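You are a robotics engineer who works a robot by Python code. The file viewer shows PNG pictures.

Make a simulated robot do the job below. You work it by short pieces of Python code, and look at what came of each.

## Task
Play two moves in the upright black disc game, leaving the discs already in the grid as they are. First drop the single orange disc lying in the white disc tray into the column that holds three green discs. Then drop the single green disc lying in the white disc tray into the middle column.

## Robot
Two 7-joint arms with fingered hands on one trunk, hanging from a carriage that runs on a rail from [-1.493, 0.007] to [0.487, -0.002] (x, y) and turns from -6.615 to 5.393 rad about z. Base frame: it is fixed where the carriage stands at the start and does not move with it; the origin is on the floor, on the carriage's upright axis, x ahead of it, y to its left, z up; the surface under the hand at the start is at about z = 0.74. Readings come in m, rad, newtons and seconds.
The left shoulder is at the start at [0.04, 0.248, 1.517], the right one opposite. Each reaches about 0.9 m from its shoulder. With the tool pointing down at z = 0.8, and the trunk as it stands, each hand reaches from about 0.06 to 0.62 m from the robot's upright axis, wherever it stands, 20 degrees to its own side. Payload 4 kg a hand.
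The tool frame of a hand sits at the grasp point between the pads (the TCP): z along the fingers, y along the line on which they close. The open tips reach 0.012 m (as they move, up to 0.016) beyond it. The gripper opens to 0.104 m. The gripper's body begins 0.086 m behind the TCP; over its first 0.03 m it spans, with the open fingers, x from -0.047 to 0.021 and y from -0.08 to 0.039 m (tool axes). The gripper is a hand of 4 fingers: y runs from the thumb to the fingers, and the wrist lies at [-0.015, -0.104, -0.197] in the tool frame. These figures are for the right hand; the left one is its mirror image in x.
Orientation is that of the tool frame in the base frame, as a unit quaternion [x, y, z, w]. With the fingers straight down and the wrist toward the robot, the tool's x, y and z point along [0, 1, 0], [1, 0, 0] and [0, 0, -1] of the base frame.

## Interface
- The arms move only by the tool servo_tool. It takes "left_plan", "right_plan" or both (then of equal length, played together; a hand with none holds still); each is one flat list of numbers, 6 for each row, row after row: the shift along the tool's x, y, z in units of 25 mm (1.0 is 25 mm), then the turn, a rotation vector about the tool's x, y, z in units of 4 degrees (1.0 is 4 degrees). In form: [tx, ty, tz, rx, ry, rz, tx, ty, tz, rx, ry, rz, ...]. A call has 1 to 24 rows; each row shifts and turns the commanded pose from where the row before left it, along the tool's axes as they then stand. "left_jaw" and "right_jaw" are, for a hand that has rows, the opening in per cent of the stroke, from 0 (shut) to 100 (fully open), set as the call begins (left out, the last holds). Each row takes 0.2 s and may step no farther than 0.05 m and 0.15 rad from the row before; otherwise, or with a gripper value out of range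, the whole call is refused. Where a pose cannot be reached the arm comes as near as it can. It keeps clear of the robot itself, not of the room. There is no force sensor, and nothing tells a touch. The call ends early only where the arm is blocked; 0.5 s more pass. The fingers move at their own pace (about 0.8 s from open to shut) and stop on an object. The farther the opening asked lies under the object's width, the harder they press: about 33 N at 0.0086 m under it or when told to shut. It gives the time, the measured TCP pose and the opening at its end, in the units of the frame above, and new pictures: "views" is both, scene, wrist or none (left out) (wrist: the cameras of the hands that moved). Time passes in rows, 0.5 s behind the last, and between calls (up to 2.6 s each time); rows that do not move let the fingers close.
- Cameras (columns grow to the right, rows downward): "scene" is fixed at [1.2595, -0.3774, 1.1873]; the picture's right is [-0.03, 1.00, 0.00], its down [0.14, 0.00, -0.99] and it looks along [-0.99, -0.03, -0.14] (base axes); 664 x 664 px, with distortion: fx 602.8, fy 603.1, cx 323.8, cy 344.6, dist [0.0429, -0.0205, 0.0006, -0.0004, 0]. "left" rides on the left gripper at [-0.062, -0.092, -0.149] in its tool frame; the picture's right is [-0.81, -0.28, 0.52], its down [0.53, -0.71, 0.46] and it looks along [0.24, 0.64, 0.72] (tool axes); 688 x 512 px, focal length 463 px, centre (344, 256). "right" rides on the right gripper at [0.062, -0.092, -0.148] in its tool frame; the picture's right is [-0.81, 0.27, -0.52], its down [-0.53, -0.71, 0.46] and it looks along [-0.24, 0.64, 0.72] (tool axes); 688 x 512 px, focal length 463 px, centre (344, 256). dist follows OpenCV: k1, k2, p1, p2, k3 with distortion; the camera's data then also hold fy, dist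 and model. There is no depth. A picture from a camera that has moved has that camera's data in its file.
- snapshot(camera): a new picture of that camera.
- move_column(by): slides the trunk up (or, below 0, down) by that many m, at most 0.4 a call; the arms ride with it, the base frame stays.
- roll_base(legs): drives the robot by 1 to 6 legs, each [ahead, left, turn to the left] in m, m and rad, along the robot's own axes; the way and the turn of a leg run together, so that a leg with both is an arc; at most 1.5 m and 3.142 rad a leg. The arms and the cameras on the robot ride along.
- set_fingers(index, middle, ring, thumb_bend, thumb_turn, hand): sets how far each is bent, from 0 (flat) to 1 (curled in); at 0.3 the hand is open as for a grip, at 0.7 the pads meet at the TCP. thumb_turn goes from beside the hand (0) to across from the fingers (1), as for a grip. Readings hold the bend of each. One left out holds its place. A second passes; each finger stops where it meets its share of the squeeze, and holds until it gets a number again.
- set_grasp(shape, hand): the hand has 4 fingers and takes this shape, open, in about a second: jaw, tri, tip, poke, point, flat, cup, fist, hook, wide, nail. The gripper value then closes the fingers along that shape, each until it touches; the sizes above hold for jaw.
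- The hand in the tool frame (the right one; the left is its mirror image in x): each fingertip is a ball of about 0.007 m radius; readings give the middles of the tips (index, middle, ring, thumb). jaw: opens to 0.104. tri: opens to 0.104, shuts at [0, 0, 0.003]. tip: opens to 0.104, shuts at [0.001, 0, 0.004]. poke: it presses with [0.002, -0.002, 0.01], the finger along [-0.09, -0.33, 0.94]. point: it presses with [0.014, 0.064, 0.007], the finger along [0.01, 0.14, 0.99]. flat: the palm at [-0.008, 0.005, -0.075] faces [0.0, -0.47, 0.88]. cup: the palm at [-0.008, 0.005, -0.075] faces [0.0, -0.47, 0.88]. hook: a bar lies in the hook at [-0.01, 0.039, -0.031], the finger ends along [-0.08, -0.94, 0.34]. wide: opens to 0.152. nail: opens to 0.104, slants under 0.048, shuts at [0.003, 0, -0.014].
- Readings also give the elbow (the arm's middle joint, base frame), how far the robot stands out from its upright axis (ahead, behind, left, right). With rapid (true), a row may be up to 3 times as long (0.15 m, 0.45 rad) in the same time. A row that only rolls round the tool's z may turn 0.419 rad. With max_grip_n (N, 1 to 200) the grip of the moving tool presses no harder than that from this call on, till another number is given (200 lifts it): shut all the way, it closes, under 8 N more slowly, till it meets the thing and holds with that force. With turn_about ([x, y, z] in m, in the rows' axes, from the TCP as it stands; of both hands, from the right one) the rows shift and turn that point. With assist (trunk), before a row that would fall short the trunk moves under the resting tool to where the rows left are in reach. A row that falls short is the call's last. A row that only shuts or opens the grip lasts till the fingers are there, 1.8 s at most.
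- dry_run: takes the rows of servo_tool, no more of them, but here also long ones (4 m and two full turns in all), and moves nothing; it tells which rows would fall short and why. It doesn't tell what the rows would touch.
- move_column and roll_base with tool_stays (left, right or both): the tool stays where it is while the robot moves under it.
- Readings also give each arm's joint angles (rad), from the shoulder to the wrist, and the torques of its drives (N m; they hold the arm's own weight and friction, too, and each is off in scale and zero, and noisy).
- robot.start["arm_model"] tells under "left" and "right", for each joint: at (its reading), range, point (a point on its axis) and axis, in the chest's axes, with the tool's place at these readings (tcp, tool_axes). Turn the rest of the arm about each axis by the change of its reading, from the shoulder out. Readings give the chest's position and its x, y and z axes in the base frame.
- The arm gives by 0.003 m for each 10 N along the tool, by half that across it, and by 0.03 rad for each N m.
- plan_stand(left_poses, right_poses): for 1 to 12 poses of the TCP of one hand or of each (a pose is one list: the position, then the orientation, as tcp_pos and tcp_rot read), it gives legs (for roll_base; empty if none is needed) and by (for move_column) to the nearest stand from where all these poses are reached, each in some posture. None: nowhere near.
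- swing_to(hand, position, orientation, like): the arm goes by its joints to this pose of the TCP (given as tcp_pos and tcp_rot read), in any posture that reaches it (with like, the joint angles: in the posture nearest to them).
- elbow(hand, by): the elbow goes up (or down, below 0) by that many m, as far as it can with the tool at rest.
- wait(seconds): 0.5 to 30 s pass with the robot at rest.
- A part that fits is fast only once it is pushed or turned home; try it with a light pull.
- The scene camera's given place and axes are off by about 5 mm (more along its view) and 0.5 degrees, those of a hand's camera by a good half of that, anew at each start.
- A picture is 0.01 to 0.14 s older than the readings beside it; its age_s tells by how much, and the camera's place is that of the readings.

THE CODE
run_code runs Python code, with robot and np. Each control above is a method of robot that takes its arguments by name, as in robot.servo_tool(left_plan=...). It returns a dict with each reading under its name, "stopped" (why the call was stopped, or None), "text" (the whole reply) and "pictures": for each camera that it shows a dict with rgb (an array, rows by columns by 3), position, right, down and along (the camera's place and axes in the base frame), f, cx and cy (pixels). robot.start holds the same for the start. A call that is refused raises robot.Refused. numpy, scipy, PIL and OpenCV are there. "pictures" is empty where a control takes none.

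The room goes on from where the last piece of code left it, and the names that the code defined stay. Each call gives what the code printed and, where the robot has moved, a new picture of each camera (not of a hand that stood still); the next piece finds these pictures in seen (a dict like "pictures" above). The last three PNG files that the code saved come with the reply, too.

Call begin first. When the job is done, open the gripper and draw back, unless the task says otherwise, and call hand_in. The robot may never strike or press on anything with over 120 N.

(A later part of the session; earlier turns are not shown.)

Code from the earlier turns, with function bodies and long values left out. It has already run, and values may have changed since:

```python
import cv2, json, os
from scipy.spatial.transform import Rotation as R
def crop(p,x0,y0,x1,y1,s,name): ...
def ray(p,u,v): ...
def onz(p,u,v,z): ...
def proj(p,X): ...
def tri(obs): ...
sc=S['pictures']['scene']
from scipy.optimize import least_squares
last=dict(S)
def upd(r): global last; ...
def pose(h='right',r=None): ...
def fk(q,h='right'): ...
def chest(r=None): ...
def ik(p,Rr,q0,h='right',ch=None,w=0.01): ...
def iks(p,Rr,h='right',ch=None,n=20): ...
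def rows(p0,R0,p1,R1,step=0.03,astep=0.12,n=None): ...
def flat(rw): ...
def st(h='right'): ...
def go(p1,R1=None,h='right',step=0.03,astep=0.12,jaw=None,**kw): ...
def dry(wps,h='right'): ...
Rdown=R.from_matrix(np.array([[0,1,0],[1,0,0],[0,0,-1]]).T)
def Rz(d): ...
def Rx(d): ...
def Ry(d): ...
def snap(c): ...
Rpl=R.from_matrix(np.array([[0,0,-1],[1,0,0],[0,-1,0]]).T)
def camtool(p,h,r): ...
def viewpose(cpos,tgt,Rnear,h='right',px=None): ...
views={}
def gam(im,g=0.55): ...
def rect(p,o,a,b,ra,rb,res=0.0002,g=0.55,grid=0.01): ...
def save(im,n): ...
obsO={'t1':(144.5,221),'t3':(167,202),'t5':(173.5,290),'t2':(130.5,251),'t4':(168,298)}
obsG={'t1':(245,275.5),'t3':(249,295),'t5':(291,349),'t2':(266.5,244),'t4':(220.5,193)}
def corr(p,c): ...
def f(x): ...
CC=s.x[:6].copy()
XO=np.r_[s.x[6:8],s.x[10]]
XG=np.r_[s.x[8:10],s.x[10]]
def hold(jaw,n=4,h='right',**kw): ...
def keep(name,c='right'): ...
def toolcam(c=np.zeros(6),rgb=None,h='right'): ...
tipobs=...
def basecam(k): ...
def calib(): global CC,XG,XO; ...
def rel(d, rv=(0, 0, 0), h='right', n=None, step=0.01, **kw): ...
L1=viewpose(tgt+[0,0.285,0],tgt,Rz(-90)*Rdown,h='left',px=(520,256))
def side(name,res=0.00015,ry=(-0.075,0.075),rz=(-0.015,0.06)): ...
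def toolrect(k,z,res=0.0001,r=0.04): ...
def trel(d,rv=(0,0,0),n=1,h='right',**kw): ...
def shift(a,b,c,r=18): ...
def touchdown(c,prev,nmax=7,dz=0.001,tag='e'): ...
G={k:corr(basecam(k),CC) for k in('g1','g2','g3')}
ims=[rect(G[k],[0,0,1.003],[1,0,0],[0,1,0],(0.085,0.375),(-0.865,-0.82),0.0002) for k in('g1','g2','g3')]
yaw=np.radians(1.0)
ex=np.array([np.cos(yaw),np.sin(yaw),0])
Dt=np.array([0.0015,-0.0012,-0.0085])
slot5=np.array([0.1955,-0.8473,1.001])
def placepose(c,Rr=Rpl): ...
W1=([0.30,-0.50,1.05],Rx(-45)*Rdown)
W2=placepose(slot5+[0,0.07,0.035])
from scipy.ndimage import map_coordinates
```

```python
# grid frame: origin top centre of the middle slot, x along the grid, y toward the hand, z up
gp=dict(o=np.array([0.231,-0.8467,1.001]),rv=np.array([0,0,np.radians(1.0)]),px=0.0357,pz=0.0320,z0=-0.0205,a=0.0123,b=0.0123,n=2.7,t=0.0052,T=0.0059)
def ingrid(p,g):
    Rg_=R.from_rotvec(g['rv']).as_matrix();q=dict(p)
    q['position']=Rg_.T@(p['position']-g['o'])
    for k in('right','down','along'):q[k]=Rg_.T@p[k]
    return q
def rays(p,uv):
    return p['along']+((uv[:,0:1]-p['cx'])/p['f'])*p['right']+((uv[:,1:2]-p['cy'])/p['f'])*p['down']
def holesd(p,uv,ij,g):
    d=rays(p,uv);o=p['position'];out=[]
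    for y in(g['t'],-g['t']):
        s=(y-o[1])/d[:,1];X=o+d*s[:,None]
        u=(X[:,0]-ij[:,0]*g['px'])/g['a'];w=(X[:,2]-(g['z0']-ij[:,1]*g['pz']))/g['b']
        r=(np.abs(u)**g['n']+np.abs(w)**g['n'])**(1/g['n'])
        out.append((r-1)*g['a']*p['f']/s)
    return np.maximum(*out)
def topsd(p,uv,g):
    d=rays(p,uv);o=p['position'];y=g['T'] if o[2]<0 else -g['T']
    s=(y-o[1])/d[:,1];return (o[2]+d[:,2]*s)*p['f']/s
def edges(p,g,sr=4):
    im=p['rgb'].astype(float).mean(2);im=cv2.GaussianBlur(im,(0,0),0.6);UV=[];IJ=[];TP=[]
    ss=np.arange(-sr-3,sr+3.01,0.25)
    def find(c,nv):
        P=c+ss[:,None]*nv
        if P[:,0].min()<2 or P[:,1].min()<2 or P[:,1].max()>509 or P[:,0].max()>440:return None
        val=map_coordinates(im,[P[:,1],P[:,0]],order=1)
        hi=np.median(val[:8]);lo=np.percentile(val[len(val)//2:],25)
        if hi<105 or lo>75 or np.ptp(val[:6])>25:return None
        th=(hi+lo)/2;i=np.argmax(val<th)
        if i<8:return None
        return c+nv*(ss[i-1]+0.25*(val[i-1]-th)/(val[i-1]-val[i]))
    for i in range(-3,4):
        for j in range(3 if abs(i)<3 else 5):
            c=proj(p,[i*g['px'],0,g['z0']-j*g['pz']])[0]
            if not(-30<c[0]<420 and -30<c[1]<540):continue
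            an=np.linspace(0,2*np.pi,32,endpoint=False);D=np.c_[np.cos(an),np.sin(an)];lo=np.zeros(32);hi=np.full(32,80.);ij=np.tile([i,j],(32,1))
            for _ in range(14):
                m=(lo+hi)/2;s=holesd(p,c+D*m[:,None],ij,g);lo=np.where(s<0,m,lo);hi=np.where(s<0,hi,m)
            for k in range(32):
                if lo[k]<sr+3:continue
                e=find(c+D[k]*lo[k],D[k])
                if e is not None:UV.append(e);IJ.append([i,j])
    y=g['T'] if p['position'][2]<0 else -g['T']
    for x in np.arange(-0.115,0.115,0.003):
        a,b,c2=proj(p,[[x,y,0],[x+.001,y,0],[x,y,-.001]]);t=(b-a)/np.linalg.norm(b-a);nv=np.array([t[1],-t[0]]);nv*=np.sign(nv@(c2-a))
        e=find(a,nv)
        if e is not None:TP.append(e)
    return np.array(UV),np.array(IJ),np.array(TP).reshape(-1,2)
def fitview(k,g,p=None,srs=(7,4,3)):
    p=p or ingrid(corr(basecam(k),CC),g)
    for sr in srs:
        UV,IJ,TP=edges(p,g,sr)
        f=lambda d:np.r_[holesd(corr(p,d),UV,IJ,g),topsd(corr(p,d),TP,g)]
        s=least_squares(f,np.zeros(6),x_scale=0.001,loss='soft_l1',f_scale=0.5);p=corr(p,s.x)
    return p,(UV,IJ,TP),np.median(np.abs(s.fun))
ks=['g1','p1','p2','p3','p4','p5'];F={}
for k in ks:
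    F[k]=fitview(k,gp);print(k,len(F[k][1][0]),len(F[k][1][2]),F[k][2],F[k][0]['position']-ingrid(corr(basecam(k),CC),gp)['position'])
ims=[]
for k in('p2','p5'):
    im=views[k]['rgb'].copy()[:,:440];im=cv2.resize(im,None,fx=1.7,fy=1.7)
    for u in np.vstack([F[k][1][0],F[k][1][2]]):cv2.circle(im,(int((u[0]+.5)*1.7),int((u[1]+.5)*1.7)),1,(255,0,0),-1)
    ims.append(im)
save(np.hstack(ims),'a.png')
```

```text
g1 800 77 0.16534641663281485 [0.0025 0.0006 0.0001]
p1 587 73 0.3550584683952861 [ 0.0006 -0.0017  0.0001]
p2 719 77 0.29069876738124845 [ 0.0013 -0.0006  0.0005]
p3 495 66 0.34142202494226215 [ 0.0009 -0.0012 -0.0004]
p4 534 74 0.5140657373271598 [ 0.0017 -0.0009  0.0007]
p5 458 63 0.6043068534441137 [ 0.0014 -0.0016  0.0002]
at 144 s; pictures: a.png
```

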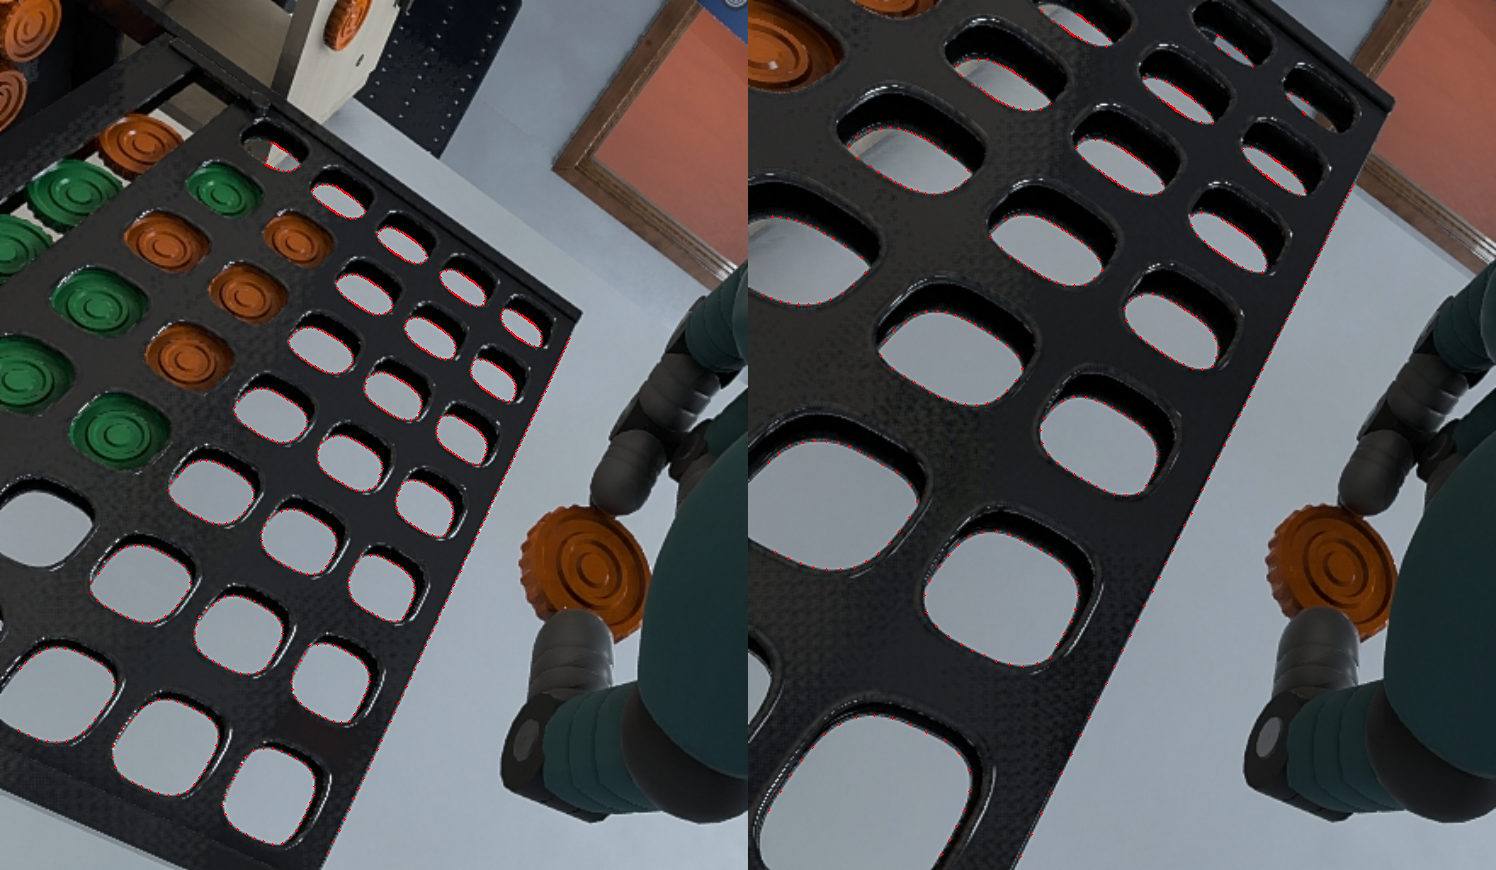

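```python
div={}
for k,off,pts in(('g2',226,[(283,371),(460,368),(637,364),(815,361),(992,358),(1170,355)]),('g3',452,[(283,596),(460,593),(637,590),(814,587),(992,584),(1170,580)])):
    div[k]=proj(G[k],[[0.085+0.0002*a,-0.82-0.0002*(b-off),1.003] for a,b in pts])
SH=['px','pz','z0','a','b','n','t','T']
def BA():
    global CC,gp,XO,XG,DV
    allk=list(obsO)+ks+['g2','g3'];B={k:basecam(k) for k in allk}
    def unpack(x):
        g=dict(o=x[11:14],rv=x[14:17]);g.update({n:x[17+i] for i,n in enumerate(SH)});g['n']*=1000;return g
    def f(x):
        c=x[:6];O=np.r_[x[6:8],x[10]];Gd=np.r_[x[8:10],x[10]];g=unpack(x);e=[]
        for i,k in enumerate(allk):
            d=x[25+6*i:31+6*i];p=corr(B[k],c+d);e+=[d[:3]/.0007,d[3:]/.0018]
            if k in obsO:e+=[(proj(p,O)[0]-obsO[k])/.5]
            if k in obsG:e+=[(proj(p,Gd)[0]-obsG[k])/.5]
            if k in F:
                q=ingrid(p,g);UV,IJ,TP=F[k][1];r=np.r_[holesd(q,UV,IJ,g),topsd(q,TP,g)]
                e+=[r/np.sqrt(1+np.abs(r)/0.5)/0.8]
            if k in div:
                e+=[((proj(ingrid(p,g),[[(j-2.5)*g['px'],0,0] for j in range(6)])-div[k])/0.7).ravel()]
        tc=toolcam(c)
        for X,uv in tipobs:e+=[(proj(tc,X)[0]-uv)/2.5]
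        return np.r_[np.concatenate(e),c[:3]/0.003,c[3:]/0.005,g['rv'][:2]/0.003,(g['T']-0.0059)/0.0002]
    x0=np.r_[CC,XO[:2],XG[:2],XO[2],gp['o'],gp['rv'],[gp[n]/(1000 if n=='n' else 1) for n in SH],np.zeros(6*len(allk))]
    s=least_squares(f,x0,x_scale=0.001,max_nfev=25)
    sd=np.sqrt(np.diag(np.linalg.inv(s.jac.T@s.jac)))
    CC=s.x[:6].copy();gp=unpack(s.x);XO=np.r_[s.x[6:8],s.x[10]];XG=np.r_[s.x[8:10],s.x[10]];DV=dict(zip(allk,s.x[25:].reshape(-1,6)))
    print('CC',CC,sd[:6]);print(XO,XG,sd[10]);print({k:np.round(v,5) for k,v in gp.items()},sd[11:25]*1000)
    return s
CC0=CC.copy()
s=BA()
for k in ks:
    F[k]=fitview(k,gp,srs=(4,3));print(k,F[k][2],F[k][0]['position']-ingrid(corr(basecam(k),CC),gp)['position'])
s=BA()
for k in DV:print(k,DV[k]*1000)
```

```text
CC [ 0.0006  0.0004  0.0025 -0.0029  0.0032 -0.0007] [0.0005 0.0005 0.001  0.0021 0.002  0.0017]
[ 0.3381 -0.2016  0.7504] [ 0.3423 -0.2715  0.7504] 0.001104968653597034
{'o': array([ 0.2299, -0.8472,  1.0012]), 'rv': array([ 0.0003, -0.0001,  0.018 ]), 'px': np.float64(0.03571), 'pz': np.float64(0.03198), 'z0': np.float64(-0.02121), 'a': np.float64(0.0124), 'b': np.float64(0.01241), 'n': np.float64(2.98055), 't': np.float64(0.00578), 'T': np.float64(0.00575)} [0.5057 0.5212 0.4181 1.9097 1.828  1.9694 0.1188 0.1085 0.0867 0.0478 0.0481 0.0248 0.0358 0.1788]
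g1 0.12137236459342043 [ 0.0004  0.0008 -0.0004]
p1 0.09231342223409517 [-0.0004 -0.0005  0.0001]
p2 0.10239506273675612 [0.0004 0.0004 0.0002]
p3 0.10740639401864291 [-0.0001 -0.0008  0.    ]
p4 0.10936676592413555 [0.0003 0.0002 0.0002]
p5 0.1405639446754079 [-0.     -0.0002 -0.0006]
CC [ 0.0005  0.0004  0.0025 -0.003   0.0032 -0.0007] [0.0005 0.0005 0.001  0.0021 0.002  0.0017]
[ 0.3381 -0.2016  0.7504] [ 0.3423 -0.2715  0.7504] 0.0011050836562258486
{'o': array([ 0.2299, -0.8472,  1.0012]), 'rv': array([ 0.0003, -0.0001,  0.018 ]), 'px': np.float64(0.03571), 'pz': np.float64(0.03198), 'z0': np.float64(-0.02122), 'a': np.float64(0.0124), 'b': np.float64(0.01241), 'n': np.float64(2.98007), 't': np.float64(0.00578), 'T': np.float64(0.00574)} [0.5057 0.5212 0.4181 1.9106 1.8285 1.97   0.1189 0.1085 0.0868 0.0477 0.0481 0.0247 0.036  0.1789]
t1 [-0.3265  0.1012  0.2072 -0.117  -0.5204 -0.3123]
t3 [-0.0715  0.3037  0.3845 -0.7876  0.2934  0.7159]
t5 [ 0.3045 -0.4243  0.2041  0.9994  0.5326 -0.4122]
t2 [ 0.4076  0.3288 -0.4248  0.2998  0.6992 -1.3338]
t4 [ 0.2597 -0.2536 -0.2082  0.0175  0.9102  1.2929]
j42 [-0.3708  0.1978 -0.1052 -0.3204 -0.546   0.1023]
g1 [ 0.0531 -0.1392 -0.2457 -0.9606  0.4621 -1.1959]
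p1 [-0.2159  0.5315  0.1488 -0.3453  0.0471 -1.2283]
p2 [ 0.2982 -0.3107  0.0329  0.1049 -0.7698 -0.6933]
p3 [-0.4032  0.3533  0.6319 -1.9725 -0.5578  1.0248]
p4 [ 0.3206 -0.2522  0.0365  0.6116 -0.2712  1.113 ]
p5 [-0.5791 -0.2143 -0.0167  1.272   0.296   1.2525]
g2 [-0.2072 -0.3729 -0.3028  0.7664 -0.5299  0.1374]
g3 [-0.1252 -0.031  -0.2062  0.2903 -0.3776 -0.4424]
at 144 s; pictures: none, as the robot has not moved
```

```python
for k in('n2','n3','n4','e0','e1','e2','e3'):
    b=corr(basecam(k),CC);tc=toolcam(CC)
    print(k,'disc top z in tool',b['position'][2]-XO[2]+tc['position'][2])
print(toolcam(CC)['position'])
save(np.vstack([np.hstack([rect(toolcam(CC,views[k]['rgb']),[0,0,-0.012],[0,1,0],[1,0,0],(-0.024,0.024),(-0.016,0.022),0.0001,g=0.6,grid=0.005) for k in kk]) for kk in(('e3','c3','ro1'),('p1','p3','p5'))]),'a.png')
crop(views['sp5'],50,315,130,385,12,'b.png')
```

```text
n2 disc top z in tool 0.025675904871853783
n3 disc top z in tool 0.0018761699752383176
n4 disc top z in tool -0.009274481514744526
e0 disc top z in tool -0.009672842027898532
e1 disc top z in tool -0.010823659762276061
e2 disc top z in tool -0.012623729236362347
e3 disc top z in tool -0.0125740385328873
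[ 0.0609 -0.0913 -0.1462]
at 144 s; pictures: a.png, b.png
```

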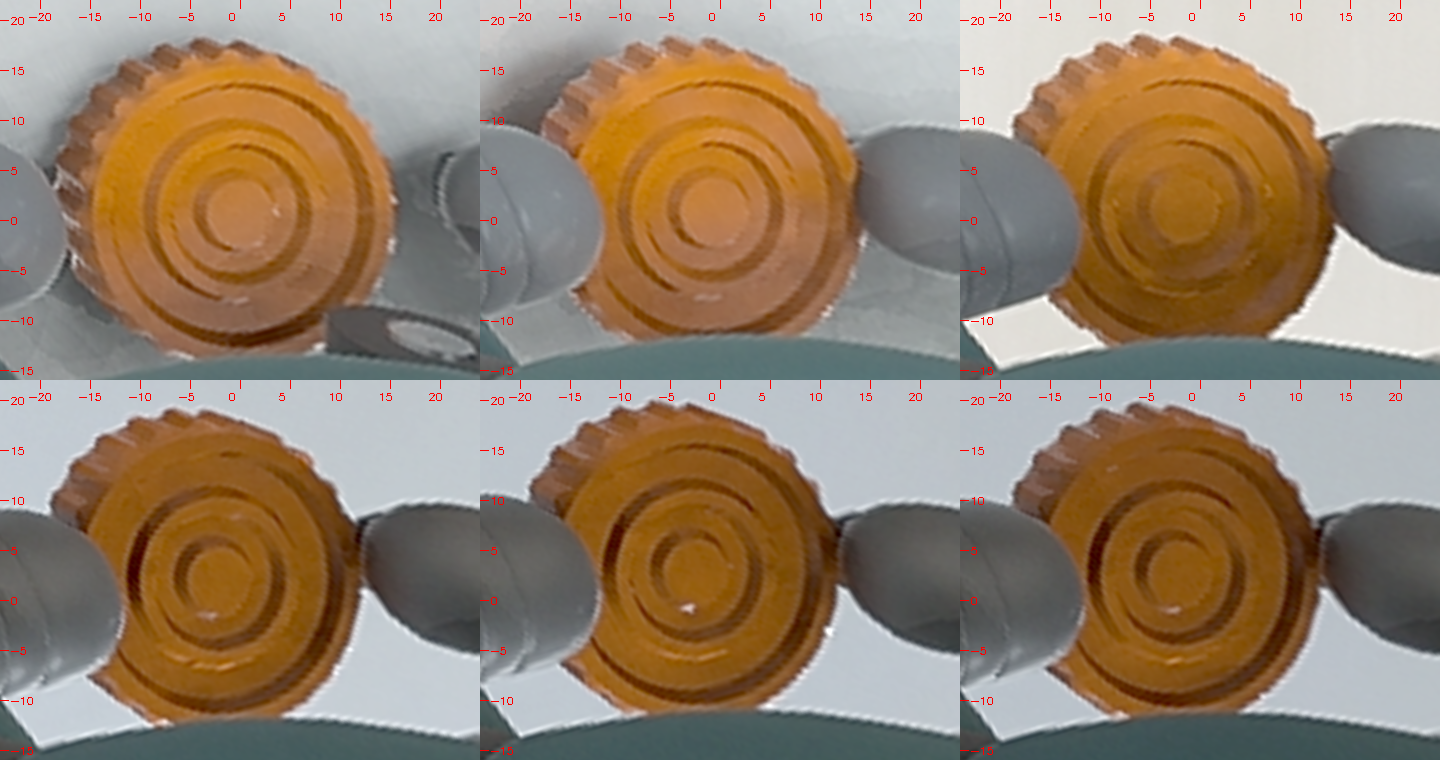

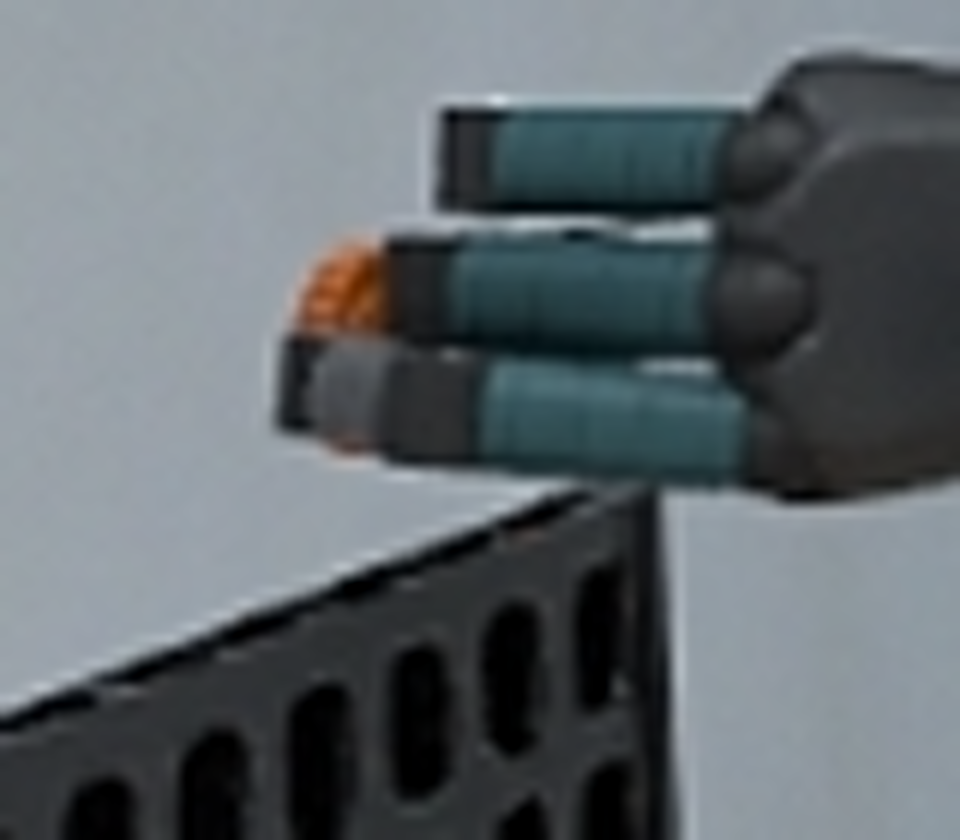

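```python
def hp(rgb):
    r=np.log(rgb[...,0].astype(np.float32)+10)
    return cv2.GaussianBlur(r,(0,0),0.6)-cv2.GaussianBlur(r,(0,0),2.5)
def discmask(rgb,col):
    a=rgb.astype(int)
    m=((a[...,0]>a[...,2]+25)&(a[...,0]>a[...,1]+12)) if col=='o' else ((a[...,1]>a[...,0]+15)&(a[...,1]>a[...,2]+5))
    m=cv2.morphologyEx(m.astype(np.uint8),cv2.MORPH_CLOSE,np.ones((5,5),np.uint8))
    return cv2.erode(m,np.ones((7,7),np.uint8)).astype(float)
gx,gy=np.meshgrid(np.arange(-.0142,.0142,.0003),np.arange(-.0142,.0142,.0003));mm=np.hypot(gx,gy)<.0142
DP=np.c_[gx[mm],gy[mm],np.zeros(mm.sum())]
def samp(im,uv):return map_coordinates(im,[uv[:,1],uv[:,0]],order=1)
def discfit(ref,refX,k,X0,col='o',free=(0,1,2,3,4),ch=0):
    tc=toolcam(CC);uv=proj(tc,DP+refX);A=views[ref]['rgb'];Bm=views[k]['rgb']
    sw=(lambda x:x) if col=='o' else (lambda x:x[...,[1,0,2]])
    T=samp(hp(sw(A)),uv);w=samp(discmask(A,col),uv)*samp(discmask(Bm,col),proj(tc,DP+X0[:3]));H=hp(sw(Bm));free=list(free)
    def full(x):
        y=np.array(X0,float);y[free]=x;return y
    def f(x):
        y=full(x);P=R.from_rotvec([y[3]*20,y[4]*20,0]).apply(DP)+y[:3]
        v=samp(H,proj(tc,P));v=v*w;t=T*w
        return (v/np.linalg.norm(v)-t/np.linalg.norm(t))*np.sqrt(len(v))
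    s=least_squares(f,np.array(X0)[free],x_scale=0.0003,diff_step=None,loss='soft_l1',f_scale=0.7)
    y=full(s.x);return y,np.mean(s.fun**2)
refX=np.array([0.0011,-0.0003,-0.0127])
X0=np.r_[0.0013,-0.0012,-0.012,0,0]
for k in('e2','n4','c1','c2','c3','ro1','p1','p2','p3','p4','p5'):
    if k=='e2':x0=np.r_[refX,0,0]
    elif k=='n4':x0=np.r_[refX+[0,0,0.0035],0,0]
    elif k[0]=='p':x0=np.r_[0.0025,-0.0026,-0.012,0,0]
    else:x0=X0
    y,e=discfit('e3',refX,k,x0);print(k,y[:3]*1000,np.degrees(y[3:]*20),round(e,3))
```

```text
e2 [  1.0149  -0.1158 -12.053 ] [-0.0549 -0.041 ] 0.075
n4 [ 1.2815 -0.2386 -9.1277] [0.0379 0.0719] 0.162
c1 [  1.0409  -0.9606 -13.3794] [ 0.1564 -0.254 ] 0.132
c2 [  1.1355  -0.684  -12.2503] [ 1.0857 -0.0855] 0.164
c3 [  1.1336  -0.682  -12.2493] [ 1.0957 -0.109 ] 0.172
ro1 [  0.9691  -1.0072 -11.2944] [-0.6976  0.5384] 0.678
p1 [ 1.2046 -0.6034 -9.8672] [ 3.5601 -1.4832] 0.651
p2 [ 1.3092 -0.6044 -9.6713] [ 2.9182 -1.197 ] 0.705
p3 [ 2.0182 -0.9365 -9.8432] [ 2.9201 -0.8858] 0.57
p4 [ 2.0245 -0.932  -9.725 ] [ 2.6788 -0.7989] 0.59
p5 [  1.8859  -0.67   -10.0255] [ 4.0586 -1.2466] 0.547
at 144 s; pictures: none, as the robot has not moved
```

```python
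Ri=Rz(70)*Rpl
ti=np.array([0.36,-0.22,0.93])
print(Ri.as_matrix().T)
print(dry([placepose(slot5+[0,0.08,0.045]),placepose([0.30,-0.5,1.03],Rz(35)*Rpl),placepose(ti,Ri)]))
for nm,Rn in(('a',Rz(-90)*Rdown),('b',Rz(-60)*Rdown),('c',Rz(-120)*Rdown)):
    L=viewpose(ti+[0,0,0.27],ti,Rn,h='left',px=(520,256))
    print(nm,L[0],L[1].as_matrix().T.round(2).tolist(),'wrist',L[0]+L[1].apply([0.015,-0.104,-0.197]))
    for o in iks(*L,h='left',n=8)[:1]:print('   ',o)
print('right wrist',ti+Ri.apply([-0.015,-0.104,-0.197]),iks(*placepose(ti,Ri),n=10)[:3])
```

```text
[[ 0.      0.     -1.    ]
 [ 0.342   0.9397  0.    ]
 [ 0.9397 -0.342  -0.    ]]
every row is in reach
right fingertips at the last pose, as now bent (base frame): [[0.359, -0.198, 0.924], [0.31, -0.205, 0.936], [0.303, -0.205, 0.952], [0.343, -0.238, 0.925]]
a [ 0.433  -0.2257  1.028 ] [[1.0, -0.02, 0.06], [0.02, -0.86, -0.51], [0.06, 0.51, -0.86]] wrist [ 0.4344 -0.2357  1.251 ]
b [ 0.4261 -0.1885  1.028 ] [[0.87, 0.48, 0.06], [0.45, -0.74, -0.51], [-0.2, 0.47, -0.86]] wrist [ 0.4323 -0.1964  1.251 ]
    (np.float64(0.01302691040420656), array([ 1.1802, -0.3884, -1.9586,  0.7738, -1.7637,  1.0555, -2.9126]), array([0.3033, 0.0989, 1.396 ]))
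c [ 0.4203 -0.2614  1.028 ] [[0.86, -0.51, 0.06], [-0.42, -0.76, -0.51], [0.3, 0.41, -0.86]] wrist [ 0.4166 -0.2708  1.251 ]
right wrist [ 0.1393 -0.2504  0.945 ] [(np.float64(0.9409095230892235), array([-0.211 ,  0.5549, -0.8926,  1.2728,  0.8921,  0.9619, -1.9782]), array([-0.0016, -0.3991,  1.231 ])), (np.float64(0.8905262562177487), array([-0.0063,  0.6468, -1.2561,  1.2728, -1.9397, -1.1166,  1.0598]), array([ 0.0478, -0.4207,  1.2404])), (np.float64(0.866333568547802), array([-0.0498,  0.634 , -1.1825,  1.2728, -1.996 , -1.0848,  1.0748]), array([ 0.0378, -0.4177,  1.2385]))]
at 144 s; pictures: scene
```

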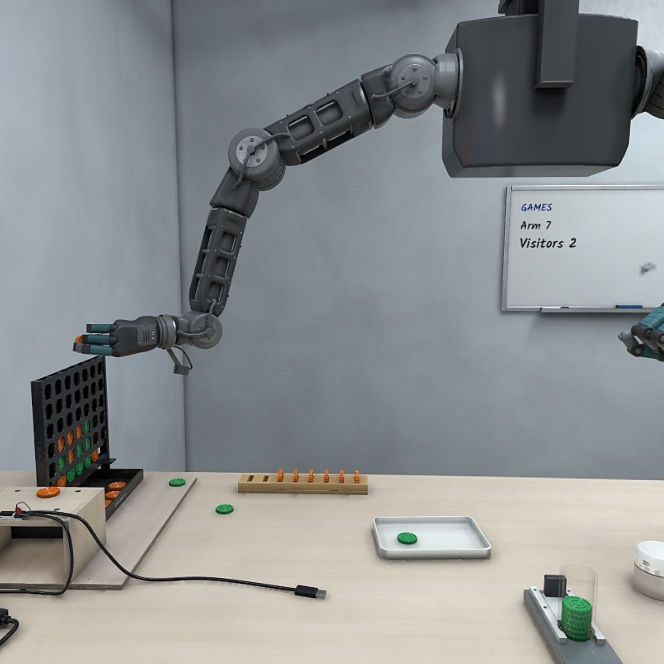

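```python
Ri=Rz(90)*Rpl
ti=np.array([0.38,-0.20,1.0])
print(dry([placepose(slot5+[0,0.08,0.045]),placepose([0.30,-0.5,1.03],Rz(35)*Rpl),placepose(ti,Ri)]))
LL={}
for el in(50,65,80):
    d=np.array([0,np.cos(np.radians(el)),np.sin(np.radians(el))])
    L=viewpose(ti+0.27*d,ti,Rx(el)*L1[1],h='left',px=(520,256));LL[el]=L
    print(el,L[0],L[1].as_matrix().T.round(2).tolist(),'wrist',L[0]+L[1].apply([0.015,-0.104,-0.197]))
    for o in iks(*L,h='left',n=8)[:1]:print('   ',o)
    print(dry([(L[0]+[0,0.03,0.06],L[1]),L],h='left'))
```

```text
every row is in reach
right fingertips at the last pose, as now bent (base frame): [[0.371, -0.178, 0.993], [0.328, -0.201, 1.005], [0.322, -0.203, 1.021], [0.37, -0.22, 0.994]]
50 [ 0.4532 -0.1386  1.0764] [[1.0, 0.06, 0.02], [0.06, -0.98, 0.17], [0.03, -0.16, -0.99]] wrist [ 0.4551 -0.0028  1.2536]
    (np.float64(0.5478196790570439), array([ 0.5745,  0.1464, -0.9897,  1.4268,  1.0336, -0.9715, -0.7245]), array([0.2306, 0.2701, 1.2535]))
every row is in reach
left fingertips at the last pose, as now bent (base frame): [[0.444, -0.125, 1.134], [0.459, -0.123, 1.133], [0.475, -0.118, 1.139], [0.433, -0.155, 1.1]]
65 [ 0.4532 -0.1604  1.0897] [[1.0, 0.06, 0.04], [0.06, -0.99, -0.09], [0.03, 0.1, -0.99]] wrist [ 0.4551 -0.0751  1.296 ]
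    (np.float64(0.1597913789465486), array([ 1.6949, -0.189 , -2.4058,  1.3292, -0.804 ,  0.2619,  2.6002]), array([0.3552, 0.1669, 1.5334]))
every row is in reach
left fingertips at the last pose, as now bent (base frame): [[0.445, -0.163, 1.148], [0.46, -0.16, 1.148], [0.476, -0.157, 1.155], [0.434, -0.183, 1.108]]
80 [ 0.4532 -0.185   1.0968] [[1.0, 0.04, 0.05], [0.06, -0.94, -0.35], [0.03, 0.35, -0.94]] wrist [ 0.4551 -0.156   1.3182]
    (np.float64(0.07208230232054375), array([ 1.5972, -0.3293, -2.2687,  1.0766, -1.125 ,  0.6835,  2.8526]), array([0.3398, 0.1209, 1.5052]))
every row is in reach
left fingertips at the last pose, as now bent (base frame): [[0.444, -0.203, 1.153], [0.459, -0.2, 1.154], [0.475, -0.198, 1.161], [0.433, -0.212, 1.109]]
at 144 s; pictures: scene
```

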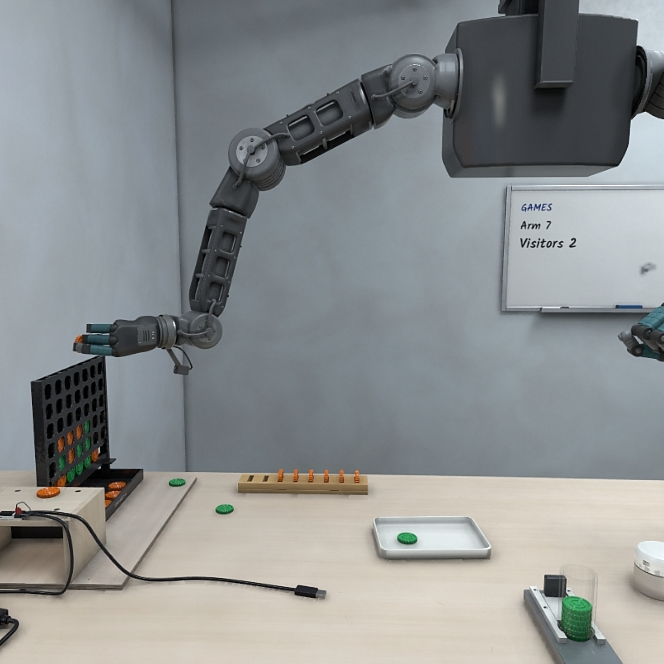

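```python
go(*placepose(slot5+[0,0.08,0.045]),step=0.015)
go(*placepose([0.30,-0.5,1.03],Rz(35)*Rpl),step=0.02,astep=0.07)
go(*placepose(ti,Ri),step=0.02,astep=0.07);st()
def edgeview(name,res=0.00008,c0=np.array([0.0015,-0.001,0])):
    v=keep(name,'left');t,Rr=pose();m=Rr.as_matrix();o=t+Rr.apply(c0)
    d=o-v['position'];d-=m[:,2]*(d@m[:,2]);d/=np.linalg.norm(d);a=np.cross(m[:,2],d)
    if a@m[:,1]<0:a=-a
    print('cam z in tool',Rr.inv().apply(v['position']-t))
    return rect(v,o,a,-m[:,2],(-0.045,0.045),(-0.003,0.032),res,g=0.7,grid=0.005)
ims=[]
for el in(50,80):
    if el==50:go(LL[el][0]+[0,0.03,0.06],LL[el][1],h='left')
    go(*LL[el],h='left');upd(robot.wait(seconds=0.8));ims.append(edgeview('ev%d'%el))
keep('ri1');print(last['right_fingertips'],discfit('e3',refX,'ri1',np.r_[0.002,-0.001,-0.010,0,0]))
save(np.vstack(ims),'a.png')
```

```text
err [ 0.0005 -0.0009 -0.0006] [-0.2292 -0.     -0.    ]
  err [-0.0008  0.0007  0.    ] [-0.2155  0.1122  0.2035]
  err [-0.0012  0.0013  0.    ] [-0.081  0.     0.081]
t 152.6 right [ 0.3873 -0.1975  1.0015] x [ 0.     -0.0014 -1.    ] y [-0.0014  1.     -0.0014] z [ 1.      0.0014 -0.    ] gap 0.026 
  q [0.323, 0.913, -1.614, 1.552, -1.969, -1.014, 1.148] elbow [0.1094, -0.4846, 1.3052] chest [-0.0008, -0.0007, 1.5175]
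  err [-0.0007 -0.0016 -0.0003] [0.3595 0.0894 0.0704]
  err [-0.0001 -0.001   0.0005] [-0.2004 -0.2709  0.0906]
cam z in tool [-0.2046  0.1701 -0.0056]
  err [ 0.0013  0.0025 -0.0007] [0.0671 0.2446 0.1031]
cam z in tool [-0.2655  0.044  -0.0051]
[[0.0036, 0.0196, -0.0138], [-0.0088, -0.0032, -0.0572], [-0.0254, -0.0056, -0.0635], [0.0014, -0.022, -0.0153]] (array([ 0.0019, -0.0003, -0.0092,  0.0029, -0.0012]), np.float64(0.7981225108466572))
at 159 s; pictures: scene, right, left, a.png
```

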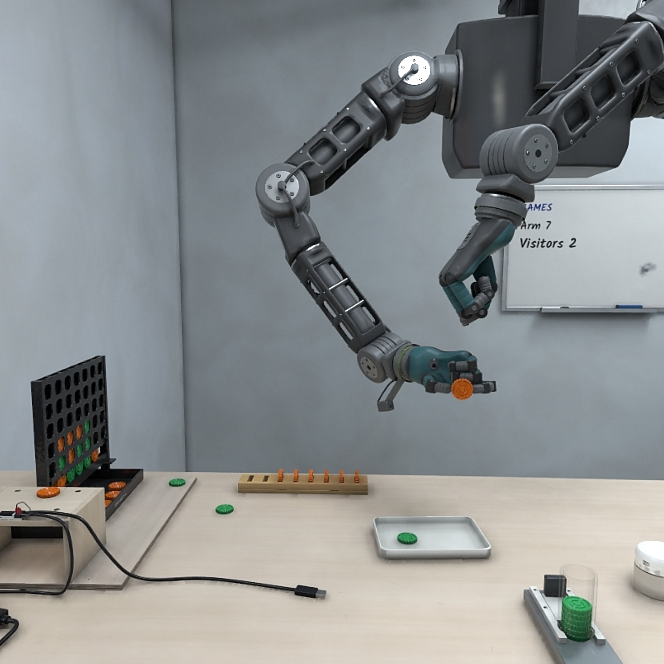

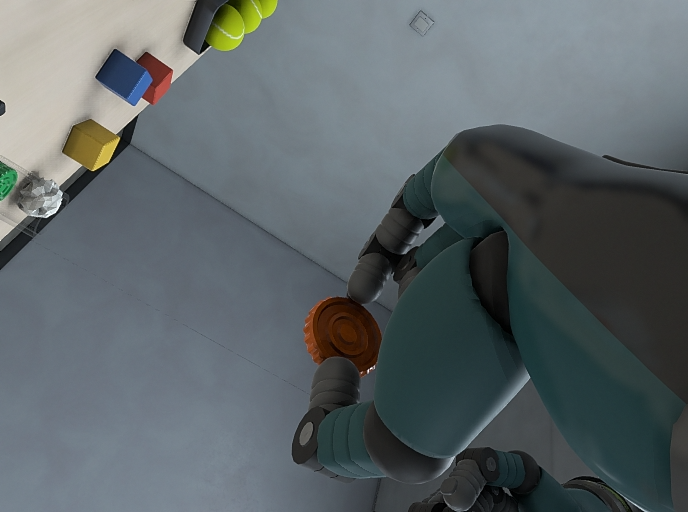

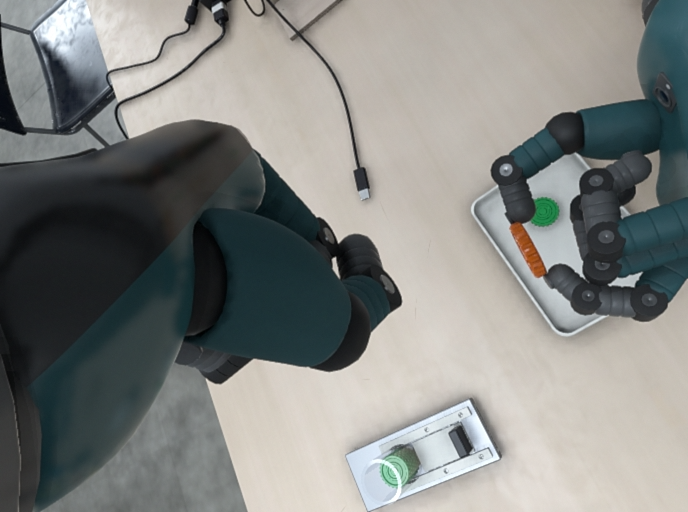

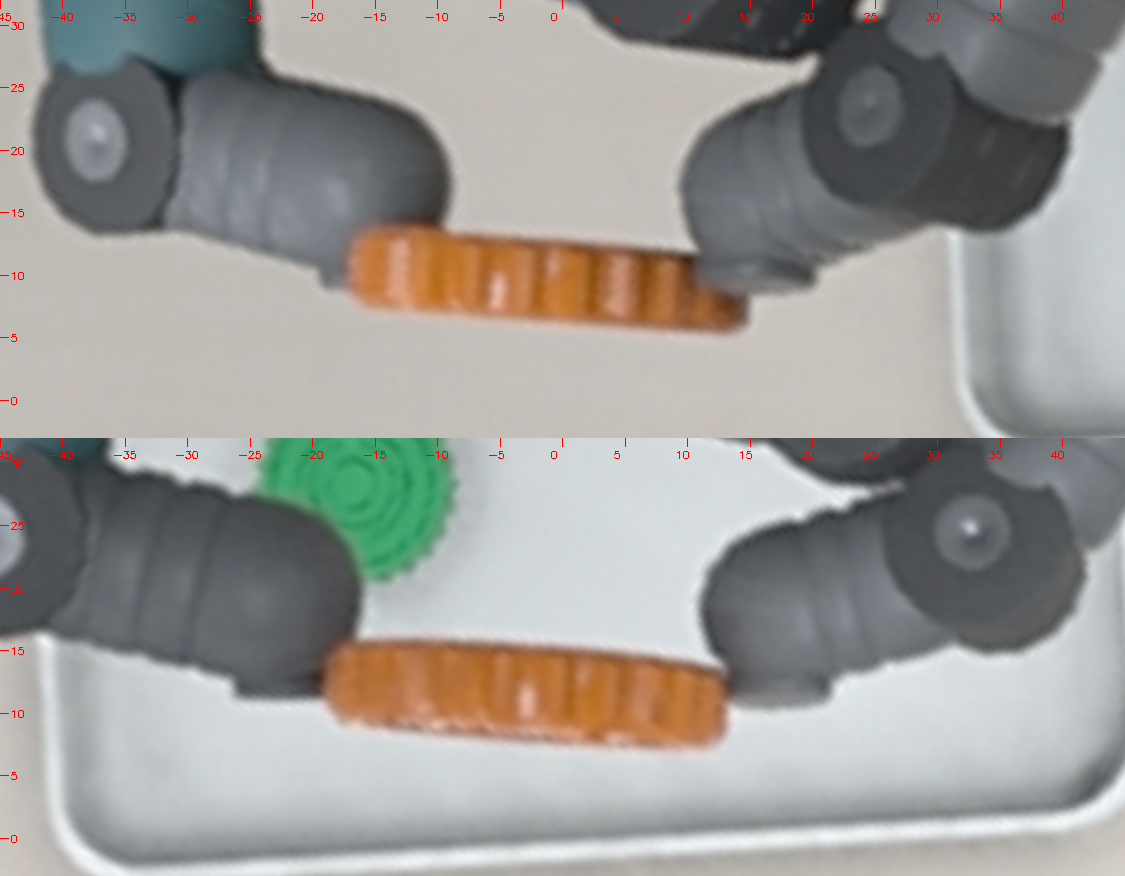

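```python
go(LL[50][0]+[0,0.03,0.06],LL[50][1],h='left');go(L1[0]+[0.02,0.12,0.06],L1[1],h='left')
Rgrid=R.from_rotvec(gp['rv'])
def g2w(X):return gp['o']+Rgrid.apply(X)
Dt=np.array([0.0019,-0.0007,-0.0070]);Rd=R.from_rotvec(np.radians([3.5,-1.0,0]))
Rp=Rgrid*Rpl*Rd.inv()
cx5=-gp['px']
go(*placepose([0.30,-0.5,1.04],Rz(35)*Rpl),step=0.02,astep=0.07)
go(*placepose(g2w([cx5,0.06,0.035]),Rp),step=0.02,astep=0.07)
go(*placepose(g2w([cx5,0.0,0.028]),Rp),step=0.01);upd(robot.wait(seconds=0.8))
DX=np.r_[0.0019,-0.0007,-0.0099,0.003,-0.001];REF=('e3',refX,'o')
def measure(k,cx,verbose=True):
    global DX
    keep(k);p,_,res=fitview(k,gp);tc=toolcam(CC)
    Mc=np.array([tc['right'],tc['down'],tc['along']]).T;Mg=np.array([p['right'],p['down'],p['along']]).T
    Rt=R.from_matrix(Mg@Mc.T);t=p['position']-Rt.apply(tc['position'])   # tool in grid frame
    y,e=discfit(REF[0],REF[1],k,DX,col=REF[2])
    Rdd=R.from_rotvec([y[3]*20,y[4]*20,0]);cen=y[:3]+Rdd.apply([0,0,0.0029])
    cg=t+Rt.apply(cen)-[cx,0,0];n=(Rt*Rdd).apply([0,0,-1]);cf=t+Rt.apply(Dt)-[cx,0,0]
    print(k,'res %.2f'%res,'| fixed-disc in slot mm',np.round(cf*1000,2),'| fitted',np.round(cg*1000,2),'yaw %.1f lean %.1f'%(np.degrees(-n[0]),np.degrees(n[2])),'| in hand',np.round(y[:3]*1000,2),np.round(np.degrees(y[3:]*20),1),round(e,2),'gap',last['right_finger_gap'],'tq',last['right_joint torques'])
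    return cf,cg,Rt
cf,cg,Rt=measure('q1',cx5)
```

```text
err [ 0.0013 -0.0012  0.0016] [-0.1915 -0.5086 -0.0045]
  err [-0.0018  0.001  -0.0001] [-0.1103  0.3171 -0.1308]
  err [ 0.0001 -0.0014  0.0001] [ 0.2216  0.2501 -0.3774]
  err [-0.0002 -0.0009 -0.001 ] [ 0.0789 -0.1715  0.1095]
  err [0.0009 0.0017 0.0017] [ 0.1901 -0.0535  0.2298]
q1 res 0.14 | fixed-disc in slot mm [ 1.28  1.71 28.85] | fitted [ 1.23  1.36 28.54] yaw 1.0 lean -1.3 | in hand [ 2.32 -0.63 -9.54] [ 2.8 -2.4] 0.57 gap 0.026 tq [0.46, 17.76, 1.71, -2.76, -0.01, -1.12, -0.02]
at 172 s; pictures: scene, right, left
```

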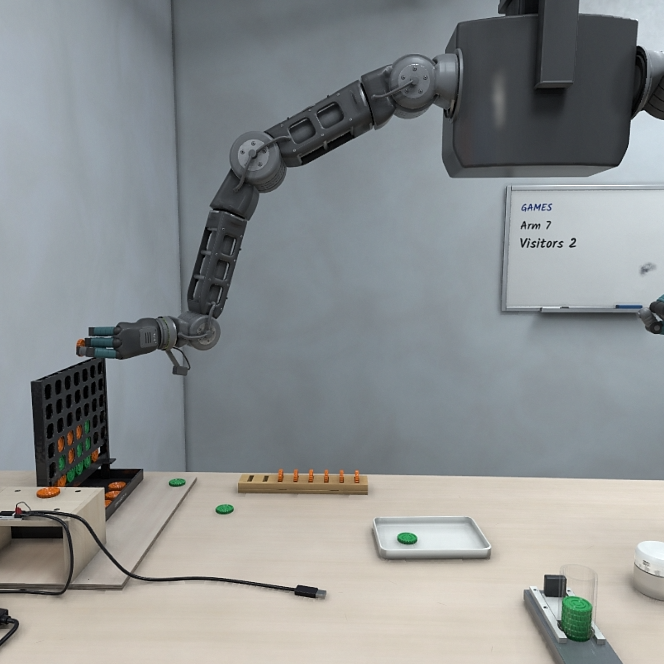

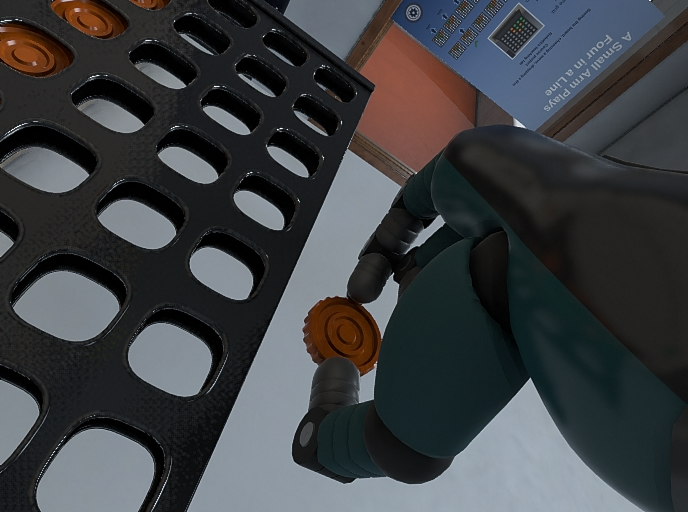

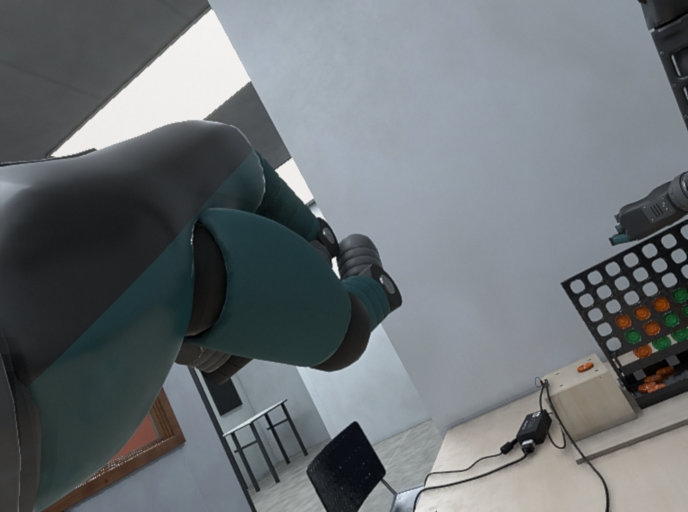

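```python
def grel(dmm,n=2,**kw):
    rel(Rgrid.apply(np.array(dmm)/1000),n=n,**kw);upd(robot.wait(seconds=0.7))
grel([-1.25,-1.4,-6],n=3);cf,cg,Rt=measure('q2',cx5)
grel([-cg[0]*1000,-(cf[1]+cg[1])*500+0.1,18.3-cg[2]*1000],n=3);cf,cg,Rt=measure('q3',cx5)
crop(keep('sq3','scene'),50,320,130,390,12,'b.png')
```

```text
q2 res 0.15 | fixed-disc in slot mm [-0.12  0.19 22.82] | fitted [-0.23 -0.08 22.47] yaw 1.1 lean -1.3 | in hand [ 2.37 -0.69 -9.63] [ 2.7 -2.4] 0.57 gap 0.026 tq [0.55, 18.02, 1.74, -2.53, 0.01, -1.14, 0.0]
q3 res 0.13 | fixed-disc in slot mm [-0.17  0.28 18.65] | fitted [-0.11 -0.19 18.39] yaw 1.1 lean -1.1 | in hand [ 2.26 -0.54 -9.42] [ 2.6 -2.2] 0.58 gap 0.026 tq [0.09, 18.08, 1.6, -3.13, 0.05, -1.14, 0.0]
at 175 s; pictures: scene, right, b.png
```

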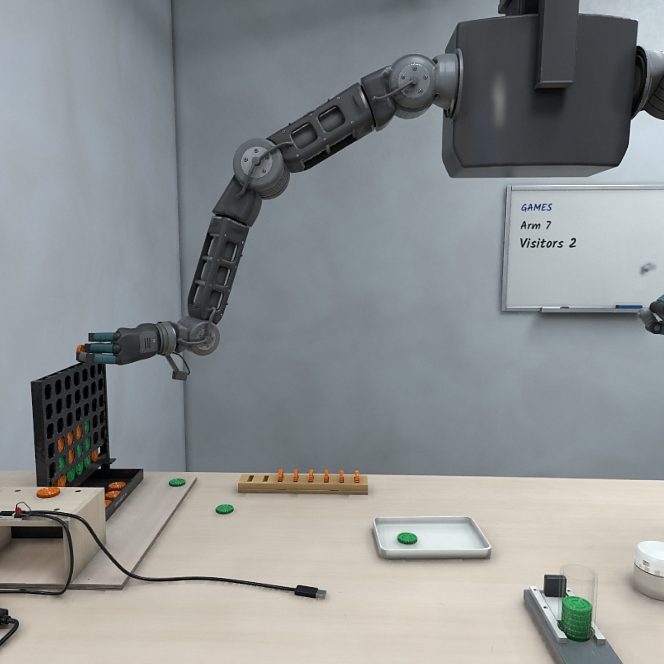

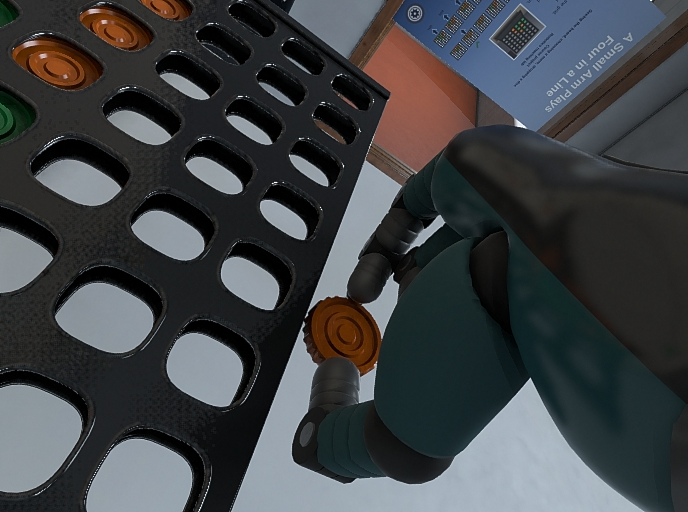

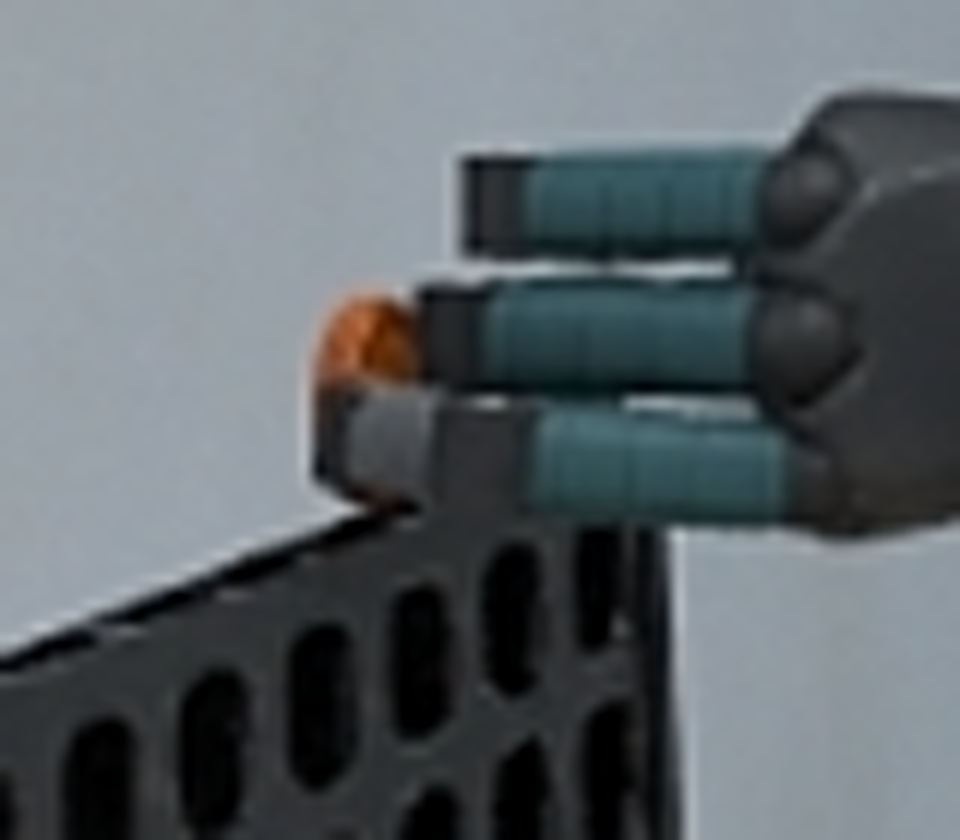

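```python
def holepts(i,j,y,g=gp,n=40):
    an=np.linspace(0,2*np.pi,n);c,s_=np.cos(an),np.sin(an);r=(abs(c)**g['n']+abs(s_)**g['n'])**(-1/g['n'])
    return np.c_[i*g['px']+g['a']*r*c,np.full(n,y),g['z0']-j*g['pz']+g['b']*r*s_]
# scene offset: holes' dark centres against the model
scg=ingrid(views['sq3'],gp);im=sc['rgb'].astype(float).mean(2);offs=[]
SS=12
mask=np.zeros((150*SS,110*SS),np.uint8)
for i in range(-3,4):
    for j in range(2):
        cv2.fillPoly(mask,[np.round((proj(scg,holepts(i,j,0.00578))-[20,340]+.5)*SS).astype(np.int32)],255)
mod=cv2.resize(mask,(110,150),interpolation=cv2.INTER_AREA).astype(float)/255;mod=cv2.GaussianBlur(mod,(0,0),0.5)
reg=cv2.dilate((mod>.3).astype(np.uint8),np.ones((4,3),np.uint8))>0;yy,xx=np.nonzero(reg)
def f(x):return map_coordinates(im,[yy+340+x[1],xx+20+x[0]],order=3)-(x[2]-x[3]*mod[yy,xx])
best=min((least_squares(f,[a,b,60,45],loss='soft_l1',f_scale=8) for a in(-2,0,2) for b in(-3,-1,1,3)),key=lambda s:s.cost);so=best.x[:2];print(best.x)
def sceneover(k,cg,cx,name):
    sft=14;x0,y0=int(proj(scg,[cx,0,0])[0][0])-28,330
    im=cv2.resize(gam(views[k]['rgb'],.8)[y0:y0+65,x0:x0+60],None,fx=sft,fy=sft,interpolation=cv2.INTER_CUBIC)
    def pl(P,col):cv2.polylines(im,[np.round((proj(scg,P)+so-[x0,y0]+.5)*sft).astype(np.int32)],False,col,1)
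    for i in range(-3,4):pl(holepts(i,0,0.00578),(255,255,0))
    for y in(-.00578,.00578):pl(np.array([[-.125,y,0],[.125,y,0]]),(255,255,0))
    an=np.linspace(0,2*np.pi,50)
    for y in(-.003,.003):pl(cg+[cx,0,0]+np.c_[.0157*np.cos(an),np.full(50,y),.0157*np.sin(an)],(0,0,255))
    save(im,name)
sceneover('sq3',(cf+cg)/2,cx5,'a.png')
```

```text
[ 2.9388 -2.4641 57.624  50.7799]
at 175 s; pictures: a.png
```

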